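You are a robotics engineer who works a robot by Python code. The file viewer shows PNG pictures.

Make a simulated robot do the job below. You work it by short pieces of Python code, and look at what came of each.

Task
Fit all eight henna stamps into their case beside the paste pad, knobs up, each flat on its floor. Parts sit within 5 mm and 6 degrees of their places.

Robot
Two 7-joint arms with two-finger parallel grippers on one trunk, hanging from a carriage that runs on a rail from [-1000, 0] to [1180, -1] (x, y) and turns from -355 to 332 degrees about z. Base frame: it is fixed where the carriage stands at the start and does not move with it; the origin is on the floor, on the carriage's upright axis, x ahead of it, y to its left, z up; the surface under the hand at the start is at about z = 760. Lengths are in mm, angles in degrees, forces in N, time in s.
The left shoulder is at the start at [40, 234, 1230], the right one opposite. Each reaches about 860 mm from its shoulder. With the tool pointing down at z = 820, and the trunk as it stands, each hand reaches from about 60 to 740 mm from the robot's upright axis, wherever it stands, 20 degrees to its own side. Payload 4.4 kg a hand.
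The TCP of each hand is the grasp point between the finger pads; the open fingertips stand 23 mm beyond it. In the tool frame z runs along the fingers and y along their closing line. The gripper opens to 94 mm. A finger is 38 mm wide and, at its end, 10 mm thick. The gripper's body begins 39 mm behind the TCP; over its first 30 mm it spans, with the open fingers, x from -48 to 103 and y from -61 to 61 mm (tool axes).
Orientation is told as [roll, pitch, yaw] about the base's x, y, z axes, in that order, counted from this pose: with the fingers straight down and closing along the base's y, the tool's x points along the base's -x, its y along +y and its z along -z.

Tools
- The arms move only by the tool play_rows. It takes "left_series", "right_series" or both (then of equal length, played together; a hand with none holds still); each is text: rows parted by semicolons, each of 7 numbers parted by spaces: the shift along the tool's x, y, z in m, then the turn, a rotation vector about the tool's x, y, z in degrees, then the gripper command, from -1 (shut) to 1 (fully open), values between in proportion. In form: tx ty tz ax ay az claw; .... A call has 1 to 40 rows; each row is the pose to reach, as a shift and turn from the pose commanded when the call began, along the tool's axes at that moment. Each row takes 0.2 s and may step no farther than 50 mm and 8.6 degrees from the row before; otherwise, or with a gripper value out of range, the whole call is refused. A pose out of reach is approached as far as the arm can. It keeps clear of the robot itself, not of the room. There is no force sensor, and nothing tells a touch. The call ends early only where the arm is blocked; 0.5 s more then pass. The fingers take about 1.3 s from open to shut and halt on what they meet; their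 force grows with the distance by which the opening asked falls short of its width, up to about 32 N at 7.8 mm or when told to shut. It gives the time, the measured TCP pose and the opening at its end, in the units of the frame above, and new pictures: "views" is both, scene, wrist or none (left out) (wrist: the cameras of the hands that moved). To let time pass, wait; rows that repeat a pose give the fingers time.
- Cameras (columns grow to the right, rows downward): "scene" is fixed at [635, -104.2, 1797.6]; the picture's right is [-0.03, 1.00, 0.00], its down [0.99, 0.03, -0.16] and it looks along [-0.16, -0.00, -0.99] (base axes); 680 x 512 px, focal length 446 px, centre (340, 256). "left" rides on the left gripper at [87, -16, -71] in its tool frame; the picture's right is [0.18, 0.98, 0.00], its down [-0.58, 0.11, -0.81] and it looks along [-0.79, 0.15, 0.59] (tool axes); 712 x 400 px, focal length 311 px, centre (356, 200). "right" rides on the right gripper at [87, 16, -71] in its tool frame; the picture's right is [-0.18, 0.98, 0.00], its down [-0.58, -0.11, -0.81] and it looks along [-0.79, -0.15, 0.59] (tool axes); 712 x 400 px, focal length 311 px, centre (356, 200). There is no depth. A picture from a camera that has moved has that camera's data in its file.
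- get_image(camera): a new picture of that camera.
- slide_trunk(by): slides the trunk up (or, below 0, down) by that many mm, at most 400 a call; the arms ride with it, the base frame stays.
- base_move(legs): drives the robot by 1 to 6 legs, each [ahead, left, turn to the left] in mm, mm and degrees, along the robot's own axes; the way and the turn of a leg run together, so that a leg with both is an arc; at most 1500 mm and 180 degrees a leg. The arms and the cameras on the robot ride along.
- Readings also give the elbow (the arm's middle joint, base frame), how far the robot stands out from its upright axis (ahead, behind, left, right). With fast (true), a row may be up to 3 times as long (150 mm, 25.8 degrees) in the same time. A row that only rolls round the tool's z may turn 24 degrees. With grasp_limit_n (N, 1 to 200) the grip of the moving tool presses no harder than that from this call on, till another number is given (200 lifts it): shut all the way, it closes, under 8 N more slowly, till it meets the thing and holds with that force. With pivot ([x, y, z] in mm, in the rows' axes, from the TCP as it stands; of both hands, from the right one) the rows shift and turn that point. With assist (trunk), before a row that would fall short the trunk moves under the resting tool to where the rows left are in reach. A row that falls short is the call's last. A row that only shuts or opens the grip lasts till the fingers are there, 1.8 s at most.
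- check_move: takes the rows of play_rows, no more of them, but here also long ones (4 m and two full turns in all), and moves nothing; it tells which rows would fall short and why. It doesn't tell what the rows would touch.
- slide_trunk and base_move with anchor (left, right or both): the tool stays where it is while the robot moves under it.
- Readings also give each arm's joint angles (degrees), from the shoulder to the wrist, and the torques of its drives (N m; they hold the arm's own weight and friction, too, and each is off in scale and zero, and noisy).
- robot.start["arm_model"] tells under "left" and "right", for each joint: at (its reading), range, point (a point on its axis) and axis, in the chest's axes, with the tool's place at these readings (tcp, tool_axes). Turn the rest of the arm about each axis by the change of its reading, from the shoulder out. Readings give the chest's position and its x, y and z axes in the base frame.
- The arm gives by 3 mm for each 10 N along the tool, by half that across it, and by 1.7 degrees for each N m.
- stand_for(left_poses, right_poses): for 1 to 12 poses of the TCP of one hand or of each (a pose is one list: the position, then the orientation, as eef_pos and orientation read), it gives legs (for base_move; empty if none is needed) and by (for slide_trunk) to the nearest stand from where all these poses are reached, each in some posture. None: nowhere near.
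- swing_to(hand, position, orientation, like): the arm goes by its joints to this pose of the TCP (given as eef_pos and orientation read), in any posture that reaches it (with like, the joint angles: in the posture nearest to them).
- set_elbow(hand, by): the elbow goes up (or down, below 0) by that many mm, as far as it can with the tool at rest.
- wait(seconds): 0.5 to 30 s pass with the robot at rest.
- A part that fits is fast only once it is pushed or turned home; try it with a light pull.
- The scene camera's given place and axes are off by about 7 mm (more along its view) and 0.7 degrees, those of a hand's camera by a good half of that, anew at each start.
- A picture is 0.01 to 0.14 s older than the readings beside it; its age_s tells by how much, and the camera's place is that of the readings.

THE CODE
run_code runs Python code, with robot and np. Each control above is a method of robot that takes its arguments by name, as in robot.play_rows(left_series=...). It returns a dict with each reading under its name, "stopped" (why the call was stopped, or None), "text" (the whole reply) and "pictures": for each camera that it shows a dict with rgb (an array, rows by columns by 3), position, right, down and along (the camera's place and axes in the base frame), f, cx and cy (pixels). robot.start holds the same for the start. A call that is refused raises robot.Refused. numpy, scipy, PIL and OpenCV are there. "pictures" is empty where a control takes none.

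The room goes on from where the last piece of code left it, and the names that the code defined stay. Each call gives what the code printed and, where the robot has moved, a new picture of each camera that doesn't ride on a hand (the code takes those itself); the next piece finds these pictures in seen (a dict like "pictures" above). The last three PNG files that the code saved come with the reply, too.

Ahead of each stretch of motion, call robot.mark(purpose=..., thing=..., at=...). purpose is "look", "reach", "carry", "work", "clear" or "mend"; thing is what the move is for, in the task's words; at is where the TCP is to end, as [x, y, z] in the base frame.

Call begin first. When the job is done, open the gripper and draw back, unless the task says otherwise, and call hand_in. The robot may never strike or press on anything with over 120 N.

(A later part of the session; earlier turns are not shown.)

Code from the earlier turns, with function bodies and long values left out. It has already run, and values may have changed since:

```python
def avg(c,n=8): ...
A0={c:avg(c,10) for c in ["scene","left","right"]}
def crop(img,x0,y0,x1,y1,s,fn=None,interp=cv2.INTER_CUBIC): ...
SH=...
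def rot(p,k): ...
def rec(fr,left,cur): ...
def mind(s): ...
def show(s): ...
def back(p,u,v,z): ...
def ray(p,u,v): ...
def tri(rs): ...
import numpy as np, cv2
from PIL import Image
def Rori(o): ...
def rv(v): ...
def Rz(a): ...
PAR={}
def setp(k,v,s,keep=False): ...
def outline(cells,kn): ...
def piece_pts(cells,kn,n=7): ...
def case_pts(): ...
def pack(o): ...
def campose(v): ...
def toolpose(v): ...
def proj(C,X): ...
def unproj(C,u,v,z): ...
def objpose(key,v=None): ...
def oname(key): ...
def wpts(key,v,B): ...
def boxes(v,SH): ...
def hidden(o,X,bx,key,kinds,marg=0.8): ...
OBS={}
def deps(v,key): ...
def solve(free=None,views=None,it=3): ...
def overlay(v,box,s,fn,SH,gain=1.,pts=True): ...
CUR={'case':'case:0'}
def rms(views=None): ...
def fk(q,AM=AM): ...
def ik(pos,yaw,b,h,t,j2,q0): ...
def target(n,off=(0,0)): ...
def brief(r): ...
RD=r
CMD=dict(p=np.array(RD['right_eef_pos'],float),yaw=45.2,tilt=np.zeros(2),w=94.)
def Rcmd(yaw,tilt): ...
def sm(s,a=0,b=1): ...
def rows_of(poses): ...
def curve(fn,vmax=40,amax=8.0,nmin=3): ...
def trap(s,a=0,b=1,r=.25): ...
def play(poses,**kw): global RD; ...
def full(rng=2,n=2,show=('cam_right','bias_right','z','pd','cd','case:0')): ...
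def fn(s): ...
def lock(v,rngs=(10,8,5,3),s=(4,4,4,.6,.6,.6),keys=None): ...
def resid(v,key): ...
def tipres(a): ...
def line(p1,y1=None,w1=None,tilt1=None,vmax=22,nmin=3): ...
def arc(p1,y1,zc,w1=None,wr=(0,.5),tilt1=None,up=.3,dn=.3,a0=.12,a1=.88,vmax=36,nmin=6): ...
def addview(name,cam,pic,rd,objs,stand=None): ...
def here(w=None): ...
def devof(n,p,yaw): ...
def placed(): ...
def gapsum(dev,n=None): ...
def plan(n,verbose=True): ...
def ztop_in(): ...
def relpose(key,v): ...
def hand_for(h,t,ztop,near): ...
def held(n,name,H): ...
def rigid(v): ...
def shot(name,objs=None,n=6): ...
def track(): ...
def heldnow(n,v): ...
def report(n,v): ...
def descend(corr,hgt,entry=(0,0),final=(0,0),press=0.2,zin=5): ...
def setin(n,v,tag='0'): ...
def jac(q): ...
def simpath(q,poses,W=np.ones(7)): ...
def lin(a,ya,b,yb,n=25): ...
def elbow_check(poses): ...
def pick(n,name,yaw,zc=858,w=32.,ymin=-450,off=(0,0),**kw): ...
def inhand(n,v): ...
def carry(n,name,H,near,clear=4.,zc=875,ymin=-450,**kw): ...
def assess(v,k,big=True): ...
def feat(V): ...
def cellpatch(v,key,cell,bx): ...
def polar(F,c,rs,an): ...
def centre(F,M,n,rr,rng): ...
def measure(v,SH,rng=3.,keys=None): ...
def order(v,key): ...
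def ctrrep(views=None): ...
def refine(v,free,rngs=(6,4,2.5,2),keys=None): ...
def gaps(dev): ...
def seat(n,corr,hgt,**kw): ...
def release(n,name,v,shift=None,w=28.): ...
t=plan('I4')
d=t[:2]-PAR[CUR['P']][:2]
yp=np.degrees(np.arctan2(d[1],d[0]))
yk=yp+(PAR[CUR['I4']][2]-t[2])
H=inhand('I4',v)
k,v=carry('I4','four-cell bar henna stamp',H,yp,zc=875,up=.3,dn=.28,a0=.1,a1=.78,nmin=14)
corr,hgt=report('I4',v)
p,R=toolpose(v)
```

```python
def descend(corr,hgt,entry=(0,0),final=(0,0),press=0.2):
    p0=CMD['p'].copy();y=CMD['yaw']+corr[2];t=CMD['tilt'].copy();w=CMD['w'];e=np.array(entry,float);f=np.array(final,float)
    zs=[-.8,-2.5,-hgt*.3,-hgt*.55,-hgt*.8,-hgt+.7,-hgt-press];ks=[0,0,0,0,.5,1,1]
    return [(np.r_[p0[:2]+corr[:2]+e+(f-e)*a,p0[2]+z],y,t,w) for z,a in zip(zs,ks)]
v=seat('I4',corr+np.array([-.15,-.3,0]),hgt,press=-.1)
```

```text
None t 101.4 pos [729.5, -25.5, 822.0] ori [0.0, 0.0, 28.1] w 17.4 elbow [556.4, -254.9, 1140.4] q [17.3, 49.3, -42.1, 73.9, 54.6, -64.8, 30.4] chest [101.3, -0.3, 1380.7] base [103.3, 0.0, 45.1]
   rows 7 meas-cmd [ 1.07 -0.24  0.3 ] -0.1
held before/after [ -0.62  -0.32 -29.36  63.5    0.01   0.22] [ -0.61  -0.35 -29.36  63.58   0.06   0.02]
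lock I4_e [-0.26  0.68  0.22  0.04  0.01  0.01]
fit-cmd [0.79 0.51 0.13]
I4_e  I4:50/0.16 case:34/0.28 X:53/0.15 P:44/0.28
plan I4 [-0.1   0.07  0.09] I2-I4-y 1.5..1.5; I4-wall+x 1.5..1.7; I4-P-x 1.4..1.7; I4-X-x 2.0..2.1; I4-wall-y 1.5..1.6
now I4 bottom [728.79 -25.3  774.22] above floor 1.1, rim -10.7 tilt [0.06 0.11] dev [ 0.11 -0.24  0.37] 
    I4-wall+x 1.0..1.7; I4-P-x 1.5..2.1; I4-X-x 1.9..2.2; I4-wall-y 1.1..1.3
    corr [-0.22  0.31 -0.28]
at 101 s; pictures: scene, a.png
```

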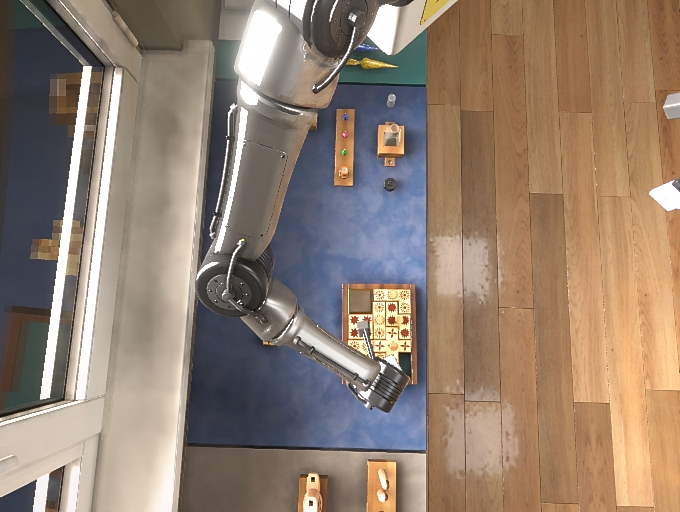

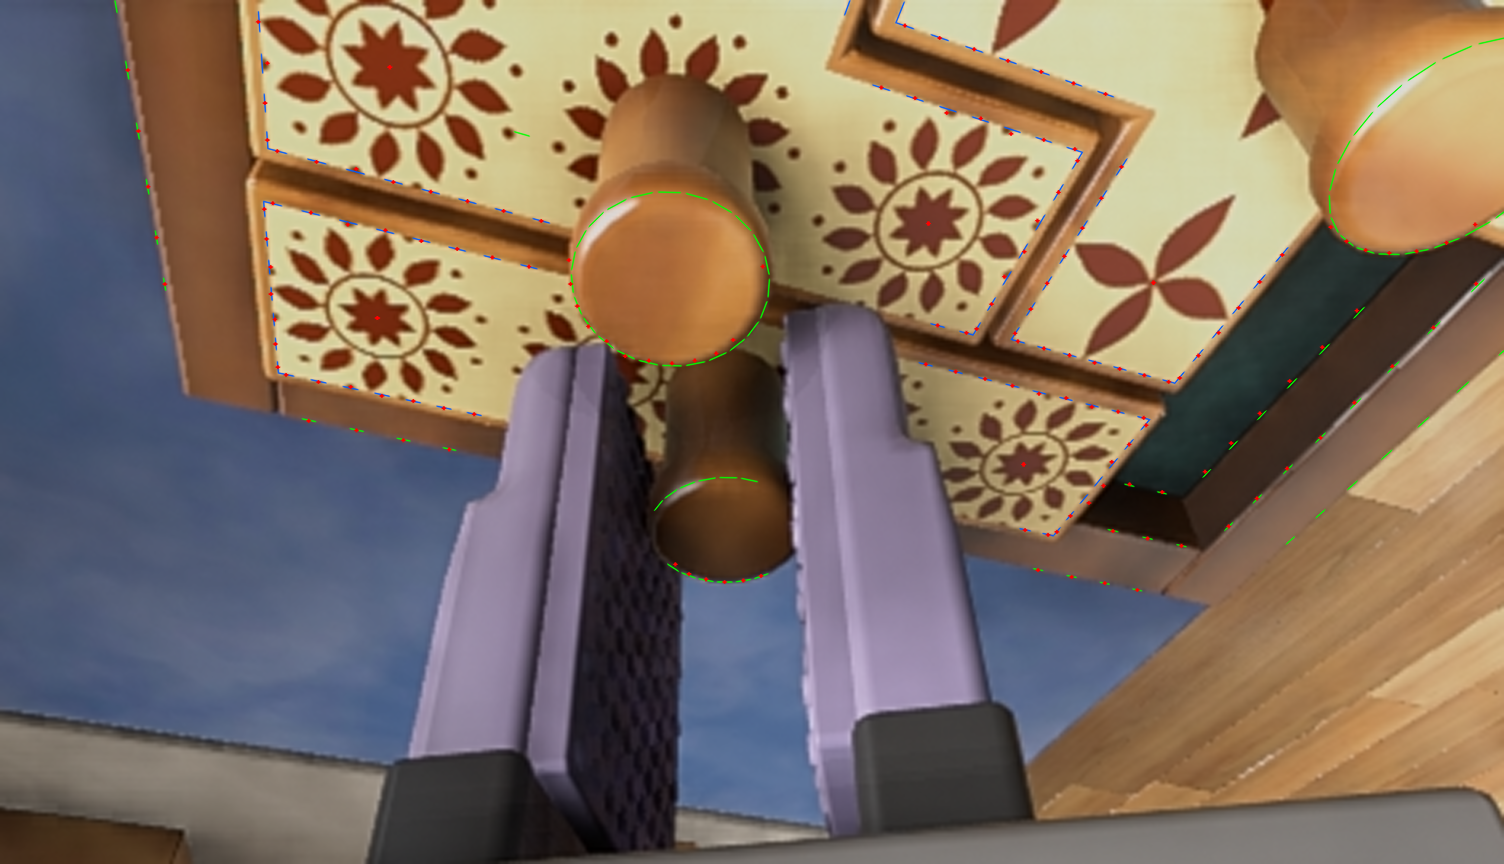

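```python
release('I4','four-cell bar henna stamp',v,np.array([-.1,0,-.8]),w=27.)
print(PAR[CUR['I2']],target('I2'))
v=pick('I2','two-cell henna stamp',18,nmin=16,a0=.16)
assert 15<RD['right_grip_width']<19
H=inhand('I2',v);ctrrep([v])
overlay(v,(130,0,600,270),3.2,'b.png',SH,1.1)
TRK=np.array([.8,.7,-.6])
k,v=carry('I2','two-cell henna stamp',H,20,zc=878,up=.25,dn=.25,a0=.08,a1=.8,nmin=16)
assess(v,k);ctrrep([v]);corr,hgt=report('I2',v)
overlay(v,(130,0,600,270),3.2,'a.png',SH,1.1)
```

```text
None t 102.5 pos [728.5, -25.3, 820.9] ori [0.1, 0.0, 28.1] w 27.5 elbow [556.4, -254.9, 1140.4] q [17.3, 49.2, -42.1, 73.7, 54.6, -64.7, 30.4] chest [101.3, -0.3, 1380.7] base [103.3, 0.0, 45.1]
   rows 3 meas-cmd [ 0.17 -0.04 -0.  ] -0.1
lock I4_r [-0.16  0.11  0.28 -0.02  0.02 -0.04]
I4_r  I4:48/0.19 case:32/0.37 X:53/0.14 P:42/0.18
dev [-0.11 -0.06  0.3 ] I4-wall+x 1.3..1.9; I4-P-x 1.3..1.9; I4-X-x 1.8..2.0; I4-wall-y 1.3..1.5
[ 650.58 -256.13   -4.38] [713.07  44.59   1.33]
elbow y min -399, z min 1142, end [ -17.   72.  -38.   87.   65.  -36.   40.  532. -395. 1244.]
None t 108.0 pos [651.1, -255.9, 810.8] ori [0.1, 0.2, 18.1] w 17.5 elbow [535.8, -392.7, 1246.6] q [-16.1, 72.2, -39.7, 86.4, 65.6, -35.5, 40.2] chest [101.3, -0.3, 1380.5] base [103.3, 0.0, 45.1]
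   rows 17 meas-cmd [ 0.52  0.23 -0.2 ] 0.1
shift [-0.17  0.04  0.22] held [ -1.6   -0.45 -28.88 -22.3   -0.18  -0.18]
I2_g  I2:29/0.32 case:11/0.31 P:10/0.19 I4:32/0.53
('I2_g', 'tab:I2:g') [ 0.21 -0.24]
plan I2 [-0.31 -0.14 -0.02] I2-X-x 1.8..1.9; I2-wall+y 1.6..1.6; I2-X-y 1.5..1.6; I2-wall+x 1.8..1.8; I2-I4-y 1.5..1.7
elbow y min -397, z min 1124, end [  22.   44.  -42.   76.   50.  -72.   40.  558. -217. 1124.]
None t 111.9 pos [712.8, 45.3, 842.5] ori [0.2, -0.1, 23.7] w 16.9 elbow [560.5, -219.9, 1122.8] q [21.6, 43.7, -41.8, 76.5, 49.7, -71.9, 40.3] chest [101.3, -0.3, 1380.5] base [103.3, 0.0, 45.1]
   rows 17 meas-cmd [-0.46  0.48 -0.62] 0.08
held [ -1.5   -0.41 -28.96 -22.29  -0.31  -0.24] prior [ -1.6   -0.45 -28.88 -22.3   -0.18  -0.18]
lock I2_c [ 0.46  0.06 -0.06 -0.06  0.   -0.  ]
pd [28.    1.36  2.47 18.27 22.94  8.61] +- [0.03 0.11 0.01 0.08 0.08 0.06]
cd [98.66 70.61 11.68 11.76 56.01 55.86 -0.08] +- [0.1  0.07 0.05 0.06 0.17 0.2  0.22]
z [763.2  784.88] +- [0.25 0.22]
case:0 [644.36 -13.01   1.34] +- [0.16 0.16 0.06]
I2_c  I2:21/0.10 case:18/0.20 X:40/0.08 P:37/0.16 I4:63/0.18
held [ -1.5   -0.41 -28.96 -22.28  -0.31  -0.24] [0.35 0.26 0.41 0.72 0.9  0.89]
fit-cmd [-0.24  0.17 -0.51]
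placed L-wall-x 0.7..0.8; L-pad-y 2.7..2.7; L-S+x 1.8..1.9; L-wall+y 0.4..0.4; L-S-y 2.7..2.7; I3-X+x 2.0..2.0; I3-X+y 2.0..2.0; I3-O-y 1.0..1.2; I3-L-x 1.6..1.7; I3-S+y 1.7..1.8; I3-pad-y 1.6..1.7; S-X+x 1.8..1.9; S-wall+y 1.5..1.6; S-X-y 1.5..1.5; O-P+x 2.3..2.4; O-pad-x 0.9..0.9; O-wall-y 1.9..1.9; X-wall+y 1.4..1.4; P-wall-y 1.6..1.7; P-X+y 1.5..1.6; P-X-x 2.4..2.4; I4-wall+x 1.3..1.9; I4-P-x 1.3..1.9; I4-X-x 1.8..2.0; I4-wall-y 1.3..1.4
('I2_c', 'held:I2:a') [ 0.1  -0.06]
('I2_c', 'in:X:0') [-0.03  0.02]
('I2_c', 'in:P:0') [ 0.01 -0.  ]
('I2_c', 'in:I4:0') [ 0.07 -0.01  0.05 -0.   -0.    0.06]
plan I2 [-0.31 -0.14 -0.03] I2-X-x 1.8..1.9; I2-wall+y 1.6..1.6; I2-X-y 1.5..1.6; I2-wall+x 1.8..1.8; I2-I4-y 1.6..1.7
now I2 bottom [711.92  44.16 795.38] above floor 22.3, rim 10.5 tilt [ 0.08 -0.35] dev [-1.12 -0.42  0.11] 
    I2-X-x 1.0..1.1; I2-wall+y 1.8..1.9; I2-X-y 1.2..1.3; I2-wall+x 2.6..2.7; I2-I4-y 1.3..1.4
    corr [ 0.8   0.3  -0.14]
at 112 s; pictures: scene, b.png, a.png
```

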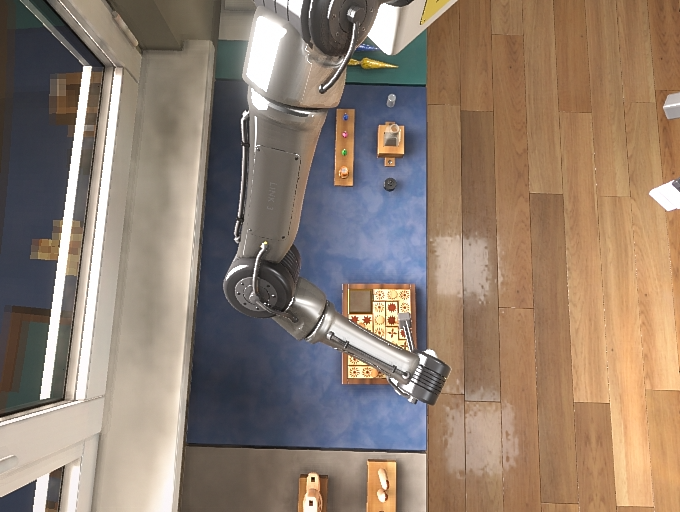

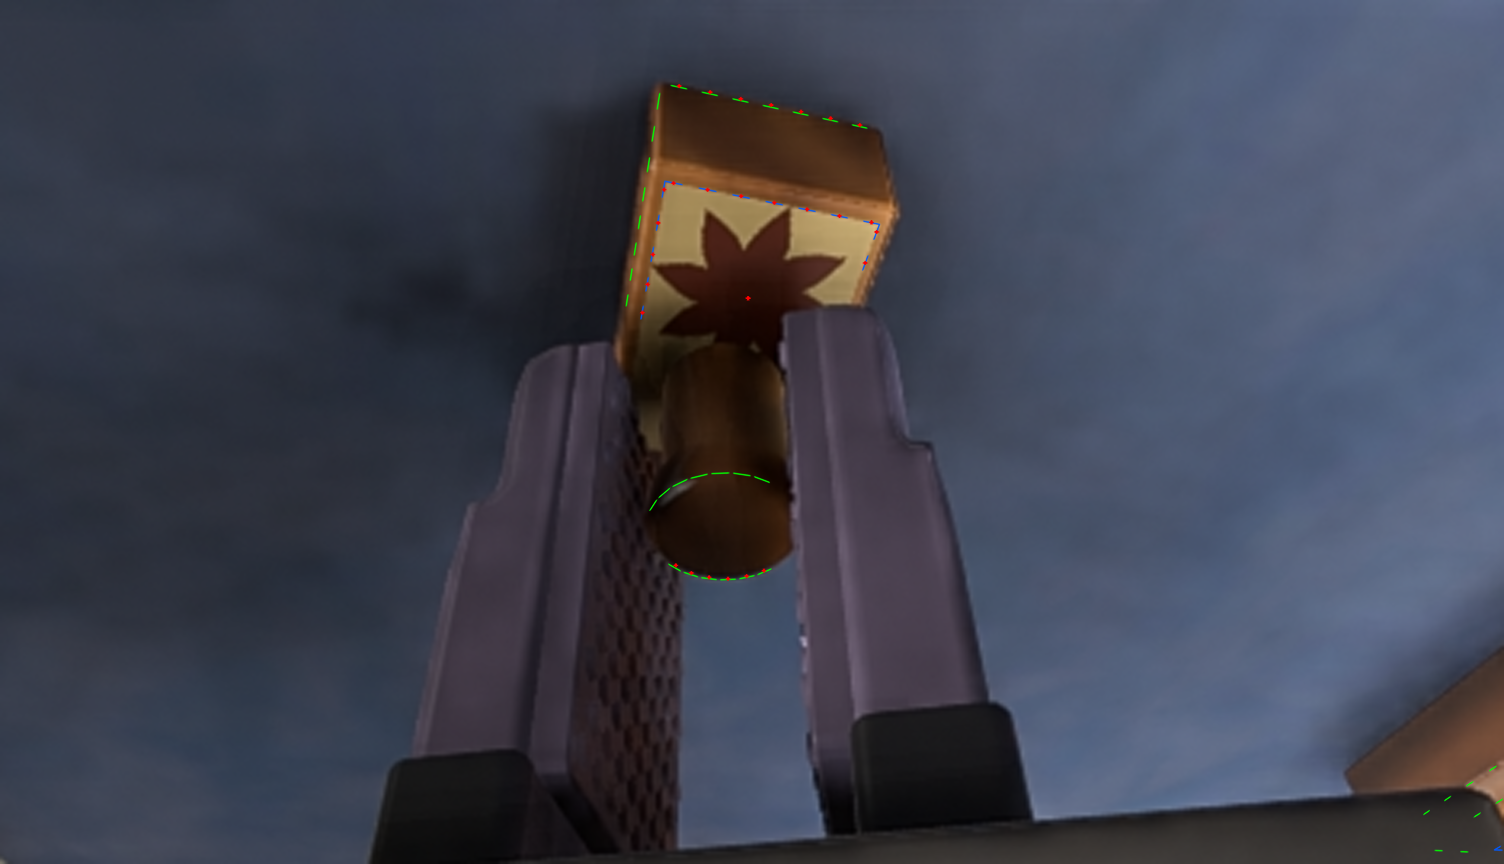

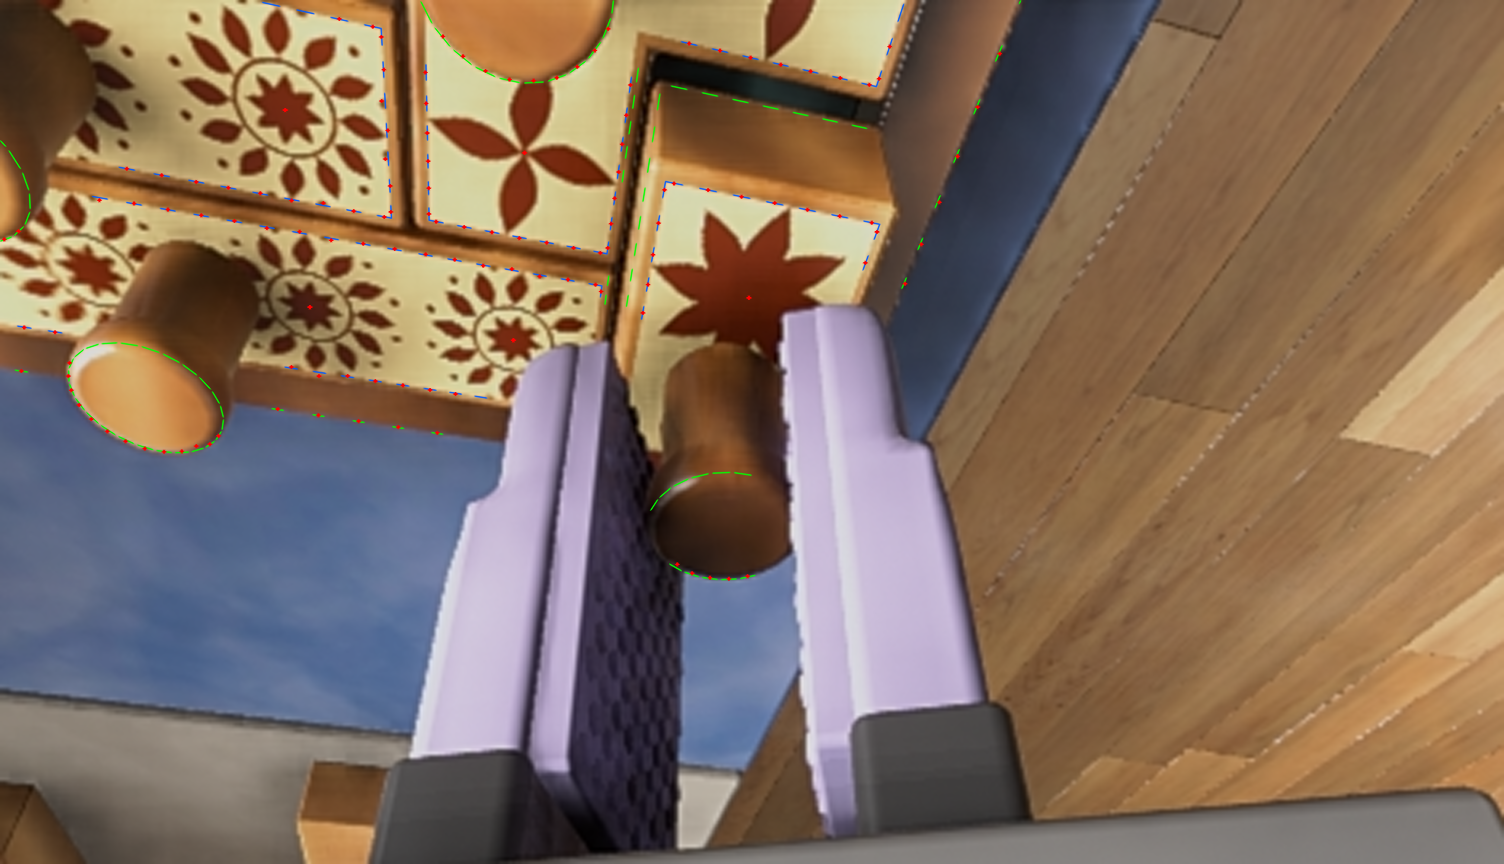

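```python
v=seat('I2',corr-np.array([.4,.25,0]),hgt,press=0.)
```

```text
None t 113.5 pos [713.7, 44.8, 820.1] ori [0.2, -0.1, 23.7] w 17.1 elbow [552.3, -210.6, 1116.5] q [21.8, 41.5, -42.3, 71.8, 48.9, -69.3, 38.3] chest [101.3, -0.3, 1380.5] base [103.3, 0.0, 45.1]
   rows 7 meas-cmd [ 0.04 -0.07 -0.76] 0.22
held before/after [ -1.5   -0.41 -28.96 -22.28  -0.31  -0.24] [ -1.46  -0.43 -29.06 -22.28  -0.48  -0.25]
lock I2_e [ 0.11  0.75  0.32 -0.03  0.   -0.02]
fit-cmd [ 0.42  0.33 -0.4 ]
I2_e  I2:21/0.08 case:15/0.28 X:42/0.25 P:38/0.29 I4:49/0.27
plan I2 [-0.31 -0.14 -0.02] I2-X-x 1.8..1.9; I2-wall+y 1.6..1.6; I2-X-y 1.6..1.6; I2-wall+x 1.8..1.8; I2-I4-y 1.6..1.7
now I2 bottom [713.01  44.31 773.13] above floor 0.0, rim -11.7 tilt [-0.11 -0.37] dev [-0.02 -0.26  0.09] 
    I2-X-x 2.1..2.2; I2-wall+y 1.7..1.8; I2-X-y 1.4..1.5; I2-wall+x 1.5..1.6; I2-I4-y 1.5..1.6
    corr [-0.29  0.11 -0.12]
at 113 s; pictures: scene, a.png
```

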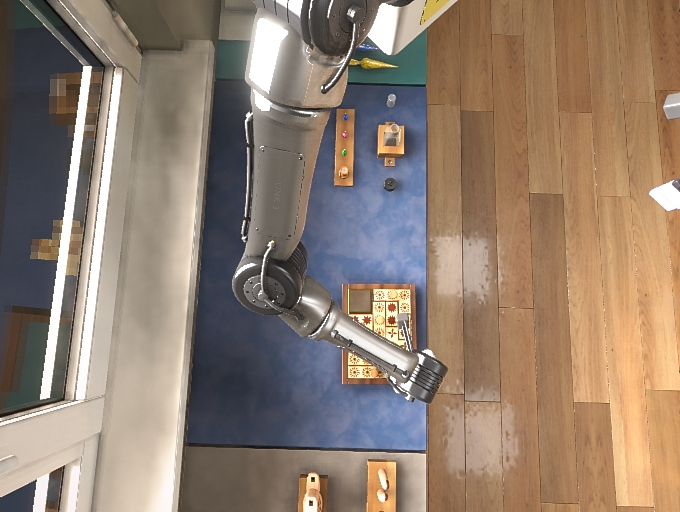

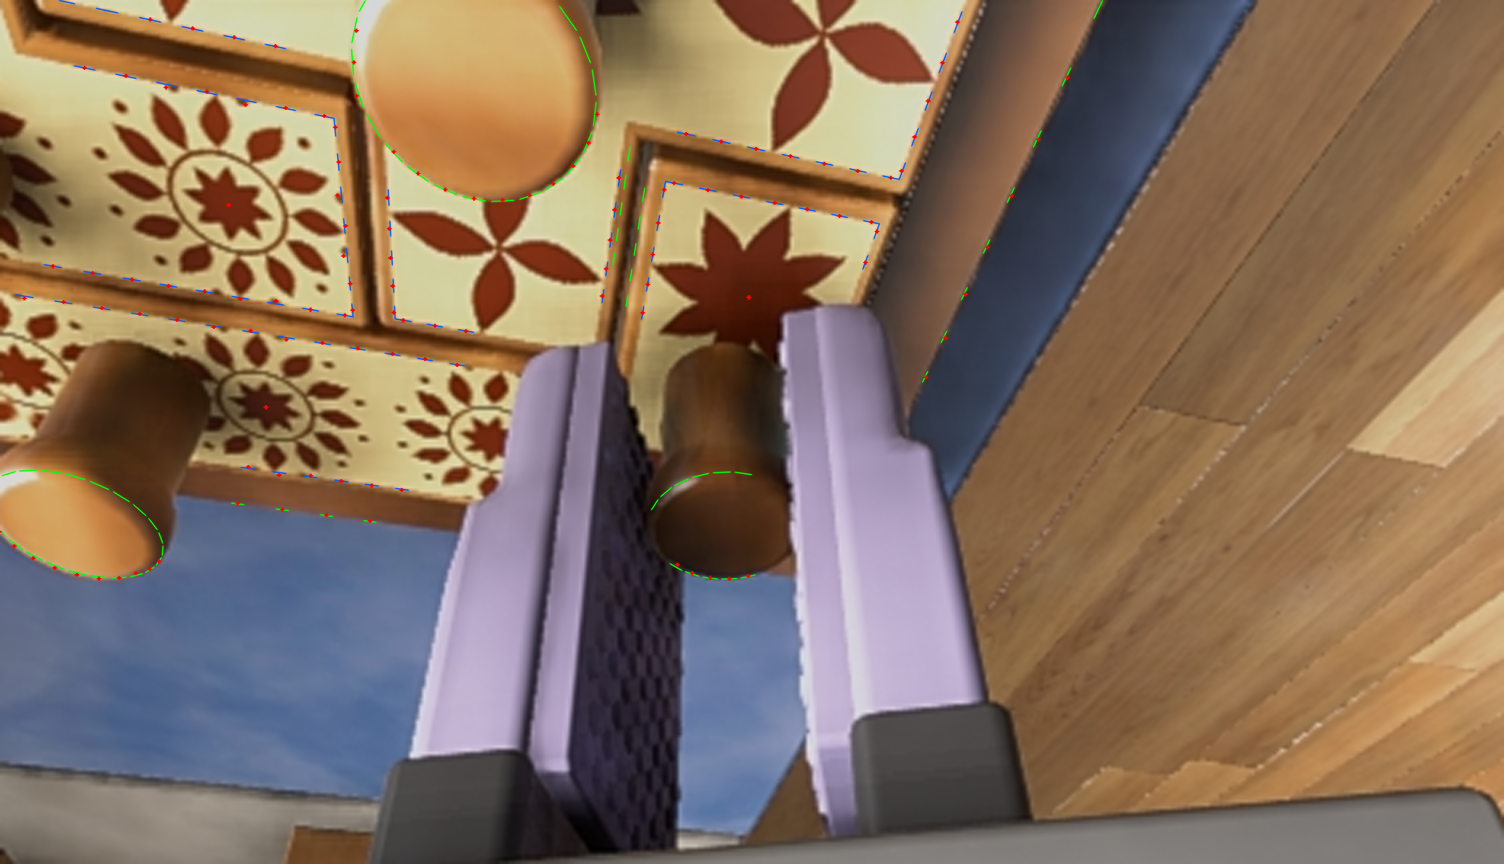

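```python
release('I2','two-cell henna stamp',v,w=28.)
p0=CMD['p'].copy();y0=CMD['yaw'];p1=np.array([525.,-20,965]);w0=CMD['w']
def fn(s):
    a=trap(s,.2,1,.3)
    return np.r_[p0[:2]+(p1-p0)[:2]*a,p0[2]+(p1[2]-p0[2])*trap(s,0,.8,.2)],y0+(11-y0)*a,np.zeros(2),w0+(94-w0)*sm(s,.25,.85)
ps=curve(fn,30,nmin=12);elbow_check(ps)
robot.mark(purpose='clear',thing='case with the henna stamps',at=[float(x) for x in p1])
play(ps)
shot('end',n=10);lock('end',(5,3,2),(1.5,1.5,1.5,.2,.2,.2));sd=full(2,1);rms(['end'])
for n,d in placed().items(): print(n,d)
# free 6-dof check of height and tilt over all views in which each stamp lay released
keep=dict(CUR)
for n in SH:
    kin=CUR[n];kf='free:%s:chk'%n;setp(kf,[*PAR[kin][:2],ztop_in(),PAR[kin][2],0,0],[5,5,5,5,5,5])
    vs=[g[0] for g in OBS if g[1]==kin]
    for vv in vs: OBS[(vv,kf)]=OBS[(vv,kin)]
    s_=solve(free=[kf],views=vs)
    print(n,len(vs),'views: dz %.2f +- %.2f'%(PAR[kf][2]-ztop_in(),s_[kf][2]),'tilt',PAR[kf][4:])
    for vv in vs: del OBS[(vv,kf)]
overlay('end',(180,0,530,250),4,'a.png',SH,1.0,pts=False)
S2=avg('scene',3)
im=np.hstack([crop(A0['scene']['rgb'],190,0,440,512,2.8),crop(S2['rgb'],190,0,440,512,2.8)]);Image.fromarray(im).save('b.png')
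```

```text
None t 114.2 pos [713.7, 44.9, 820.1] ori [0.2, -0.1, 23.7] w 27.8 elbow [552.3, -210.6, 1116.5] q [21.8, 41.5, -42.3, 71.8, 48.9, -69.3, 38.3] chest [101.3, -0.3, 1380.5] base [103.3, 0.0, 45.1]
   rows 1 meas-cmd [ 0.04  0.03 -0.76] 0.22
lock I2_r [ 0.26  0.71  0.04 -0.08 -0.04  0.04]
I2_r  I2:34/0.10 case:12/0.25 X:43/0.25 P:37/0.22 I4:45/0.34
dev [-0.16 -0.16  0.09] I2-X-x 1.9..2.0; I2-wall+y 1.6..1.7; I2-X-y 1.5..1.6; I2-wall+x 1.7..1.7; I2-I4-y 1.6..1.7
elbow y min -343, z min 1117, end [  -0.   60.  -36.  129.   45.  -85.   85.  537. -343. 1179.]
None t 117.7 pos [524.8, -20.5, 964.9] ori [0.2, -0.1, 10.8] w 92.5 elbow [540.7, -341.8, 1179.8] q [0.0, 60.9, -36.9, 129.0, 44.6, -84.0, 85.6] chest [102.0, 0.1, 1379.2] base [103.3, 0.0, 45.1]
   rows 15 meas-cmd [-0.2 -0.5 -0.1] -0.2
lock end [ 0.67  0.3  -1.13 -0.07 -0.09  0.08]
cam_right [-1.5   1.47  4.87 -0.07  0.56 -0.    0.  ] +- [0.17 0.18 0.19 0.03 0.05 0.04 0.01]
bias_right [0.83 0.56] +- [0.08 0.08]
z [763.17 784.89] +- [0.25 0.22]
pd [28.    1.37  2.46 18.25 22.98  8.6 ] +- [0.03 0.11 0.01 0.08 0.08 0.05]
cd [98.69 70.61 11.67 11.75 56.07 55.87 -0.11] +- [0.09 0.07 0.05 0.06 0.17 0.19 0.22]
case:0 [644.33 -13.03   1.32] +- [0.15 0.15 0.06]
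end  case:87/0.30 I3:48/0.88 L:67/0.99 X:86/0.55 S:68/0.50 I2:43/0.60 O:61/0.68 P:72/0.58 I4:68/0.33
I3 [-0.85 -0.1  -0.22]
I2 [-0.15 -0.23 -0.04]
I4 [-0.09 -0.12  0.31]
O [-0.55  0.41 -0.01]
X [-0.51  0.03 -0.17]
S [-0.62 -0.03 -0.13]
P [ 0.1   0.14 -0.09]
L [-0.77  1.07 -0.06]
I3 15 views: dz -0.02 +- 0.05 tilt [-0.12  0.02]
I2 2 views: dz -0.04 +- 0.54 tilt [-0.03  0.4 ]
I4 6 views: dz 0.05 +- 0.13 tilt [0.08 0.07]
O 9 views: dz -0.08 +- 0.10 tilt [-0.22  0.01]
X 13 views: dz 0.01 +- 0.05 tilt [ 0.02 -0.02]
S 10 views: dz 0.08 +- 0.07 tilt [0.02 0.  ]
P 10 views: dz -0.04 +- 0.06 tilt [ 0.05 -0.05]
L 11 views: dz 0.08 +- 0.06 tilt [0.04 0.13]
at 118 s; pictures: scene, a.png, b.png
```

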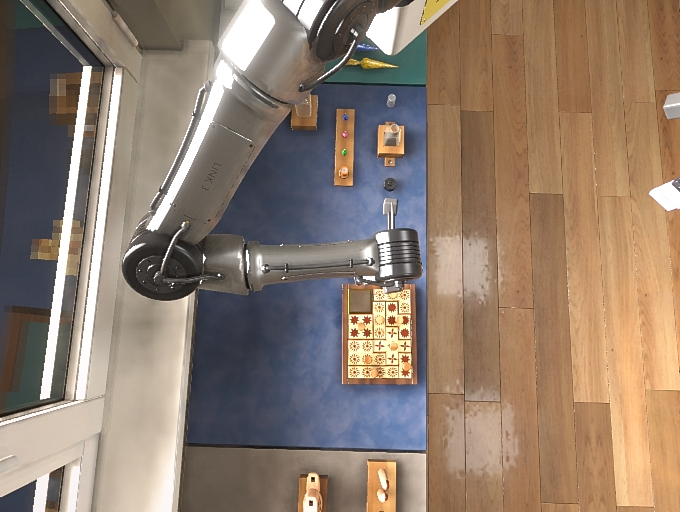

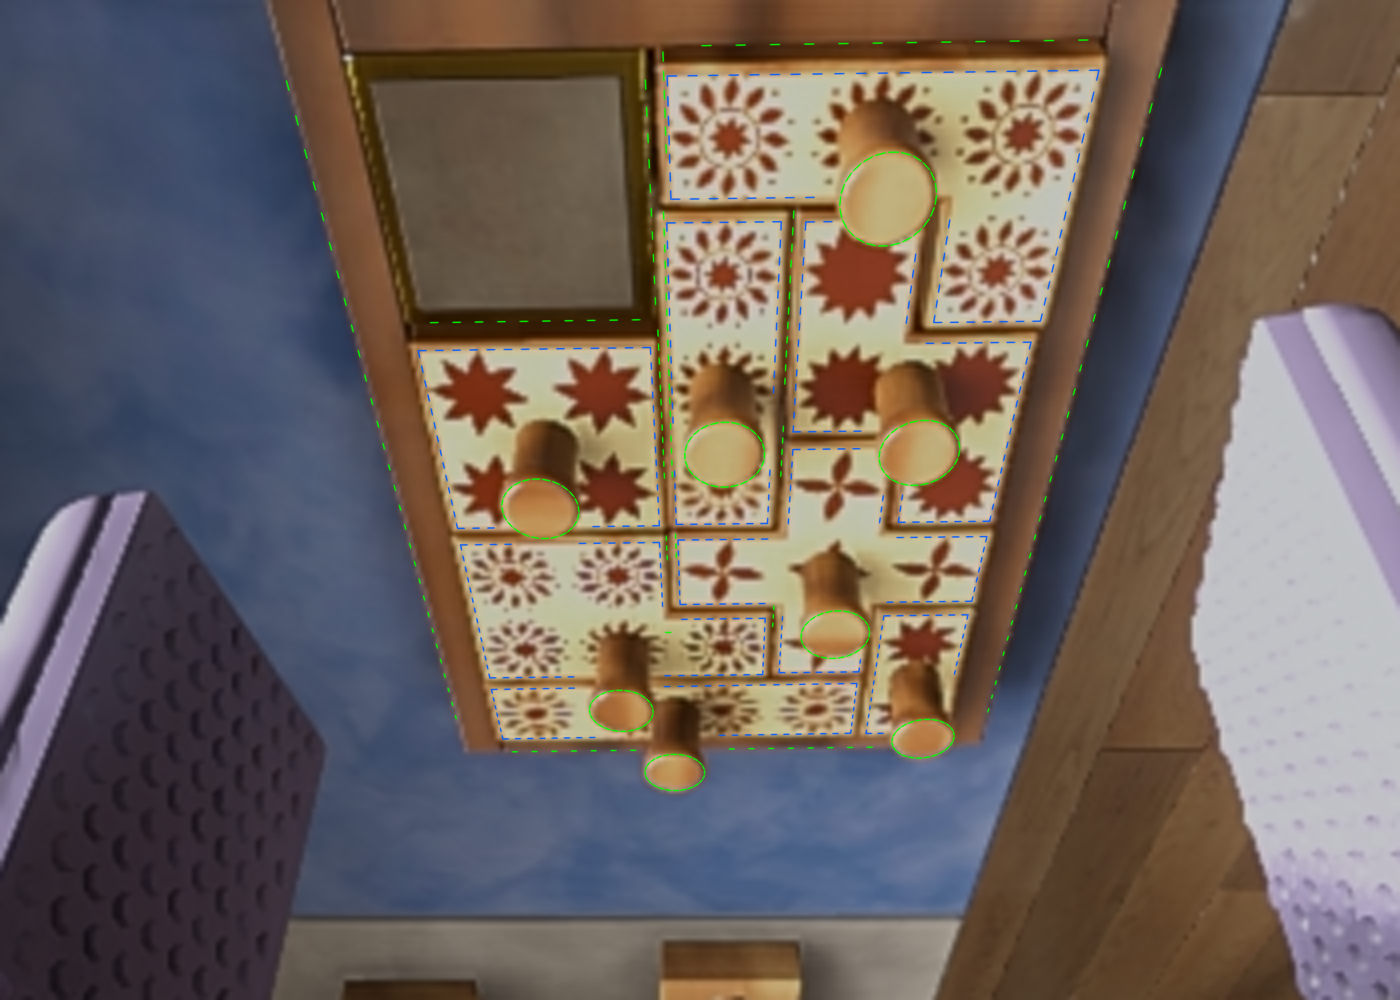

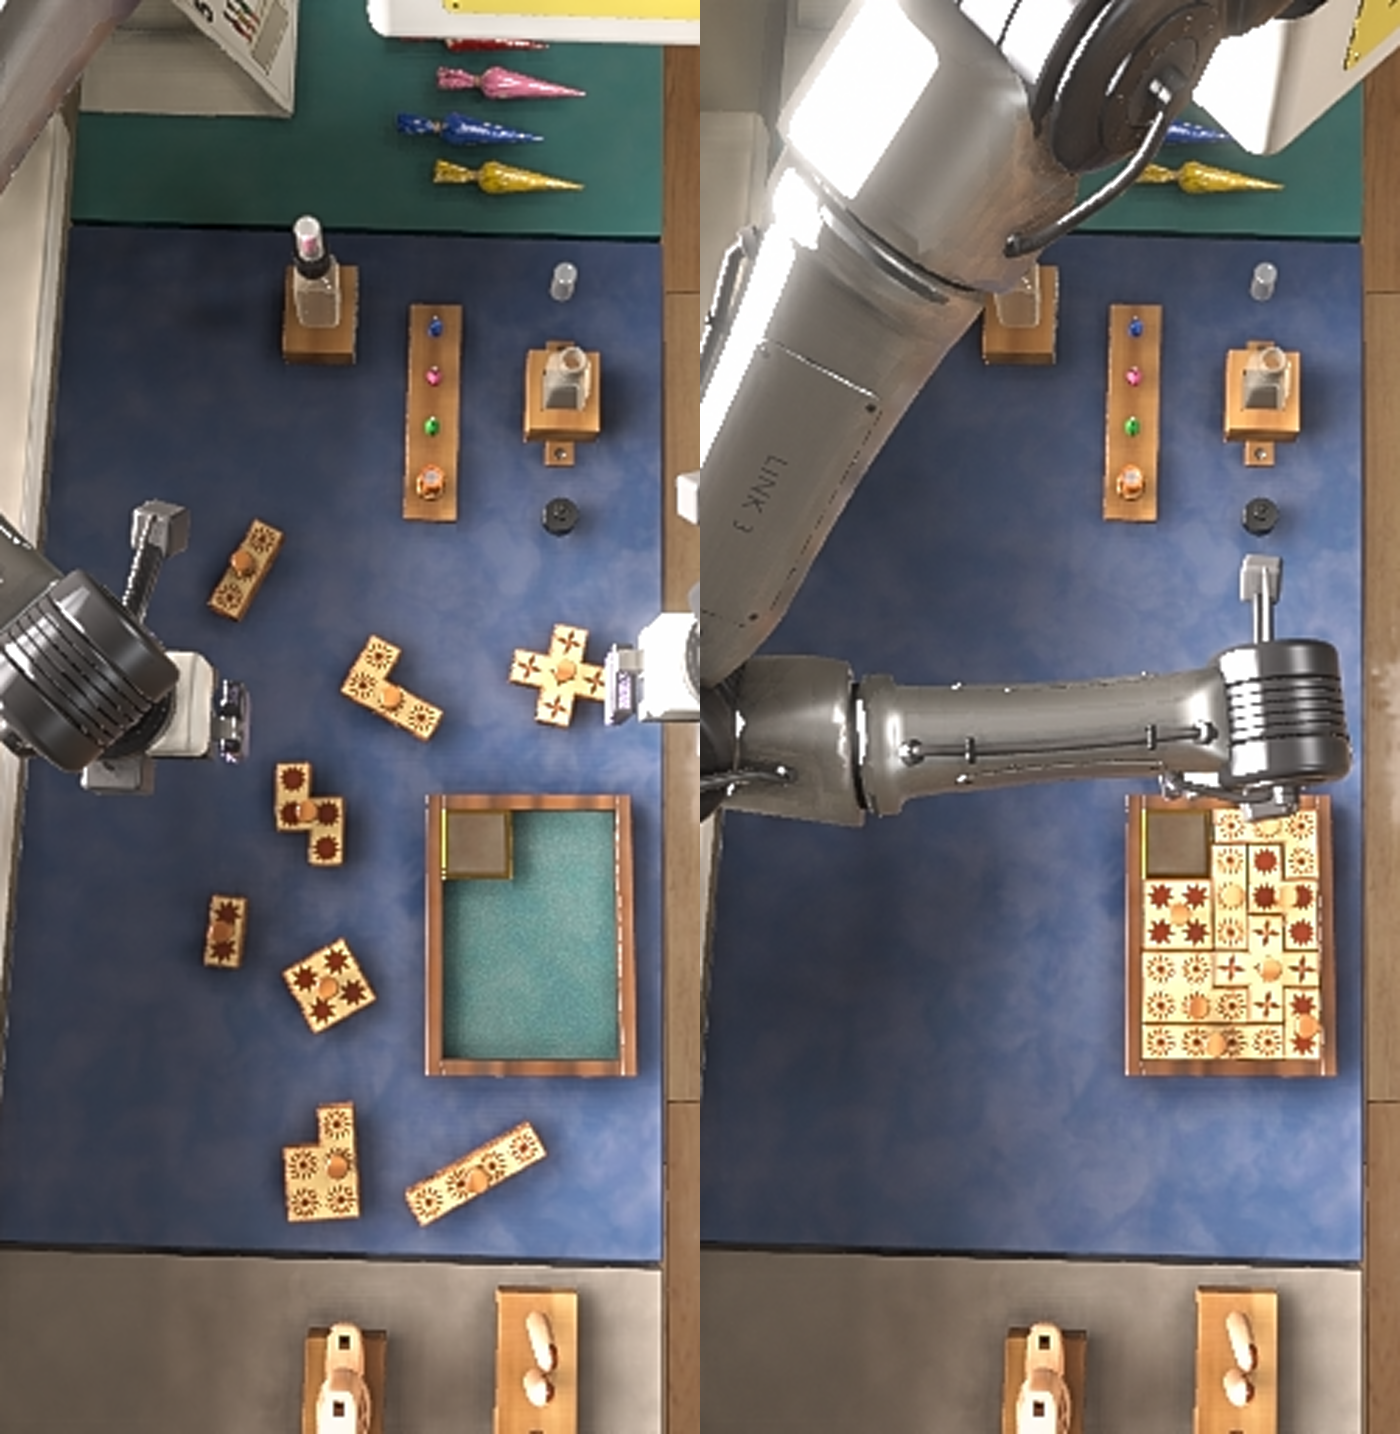

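Request:
hand_in()

```text
Handed in.
```

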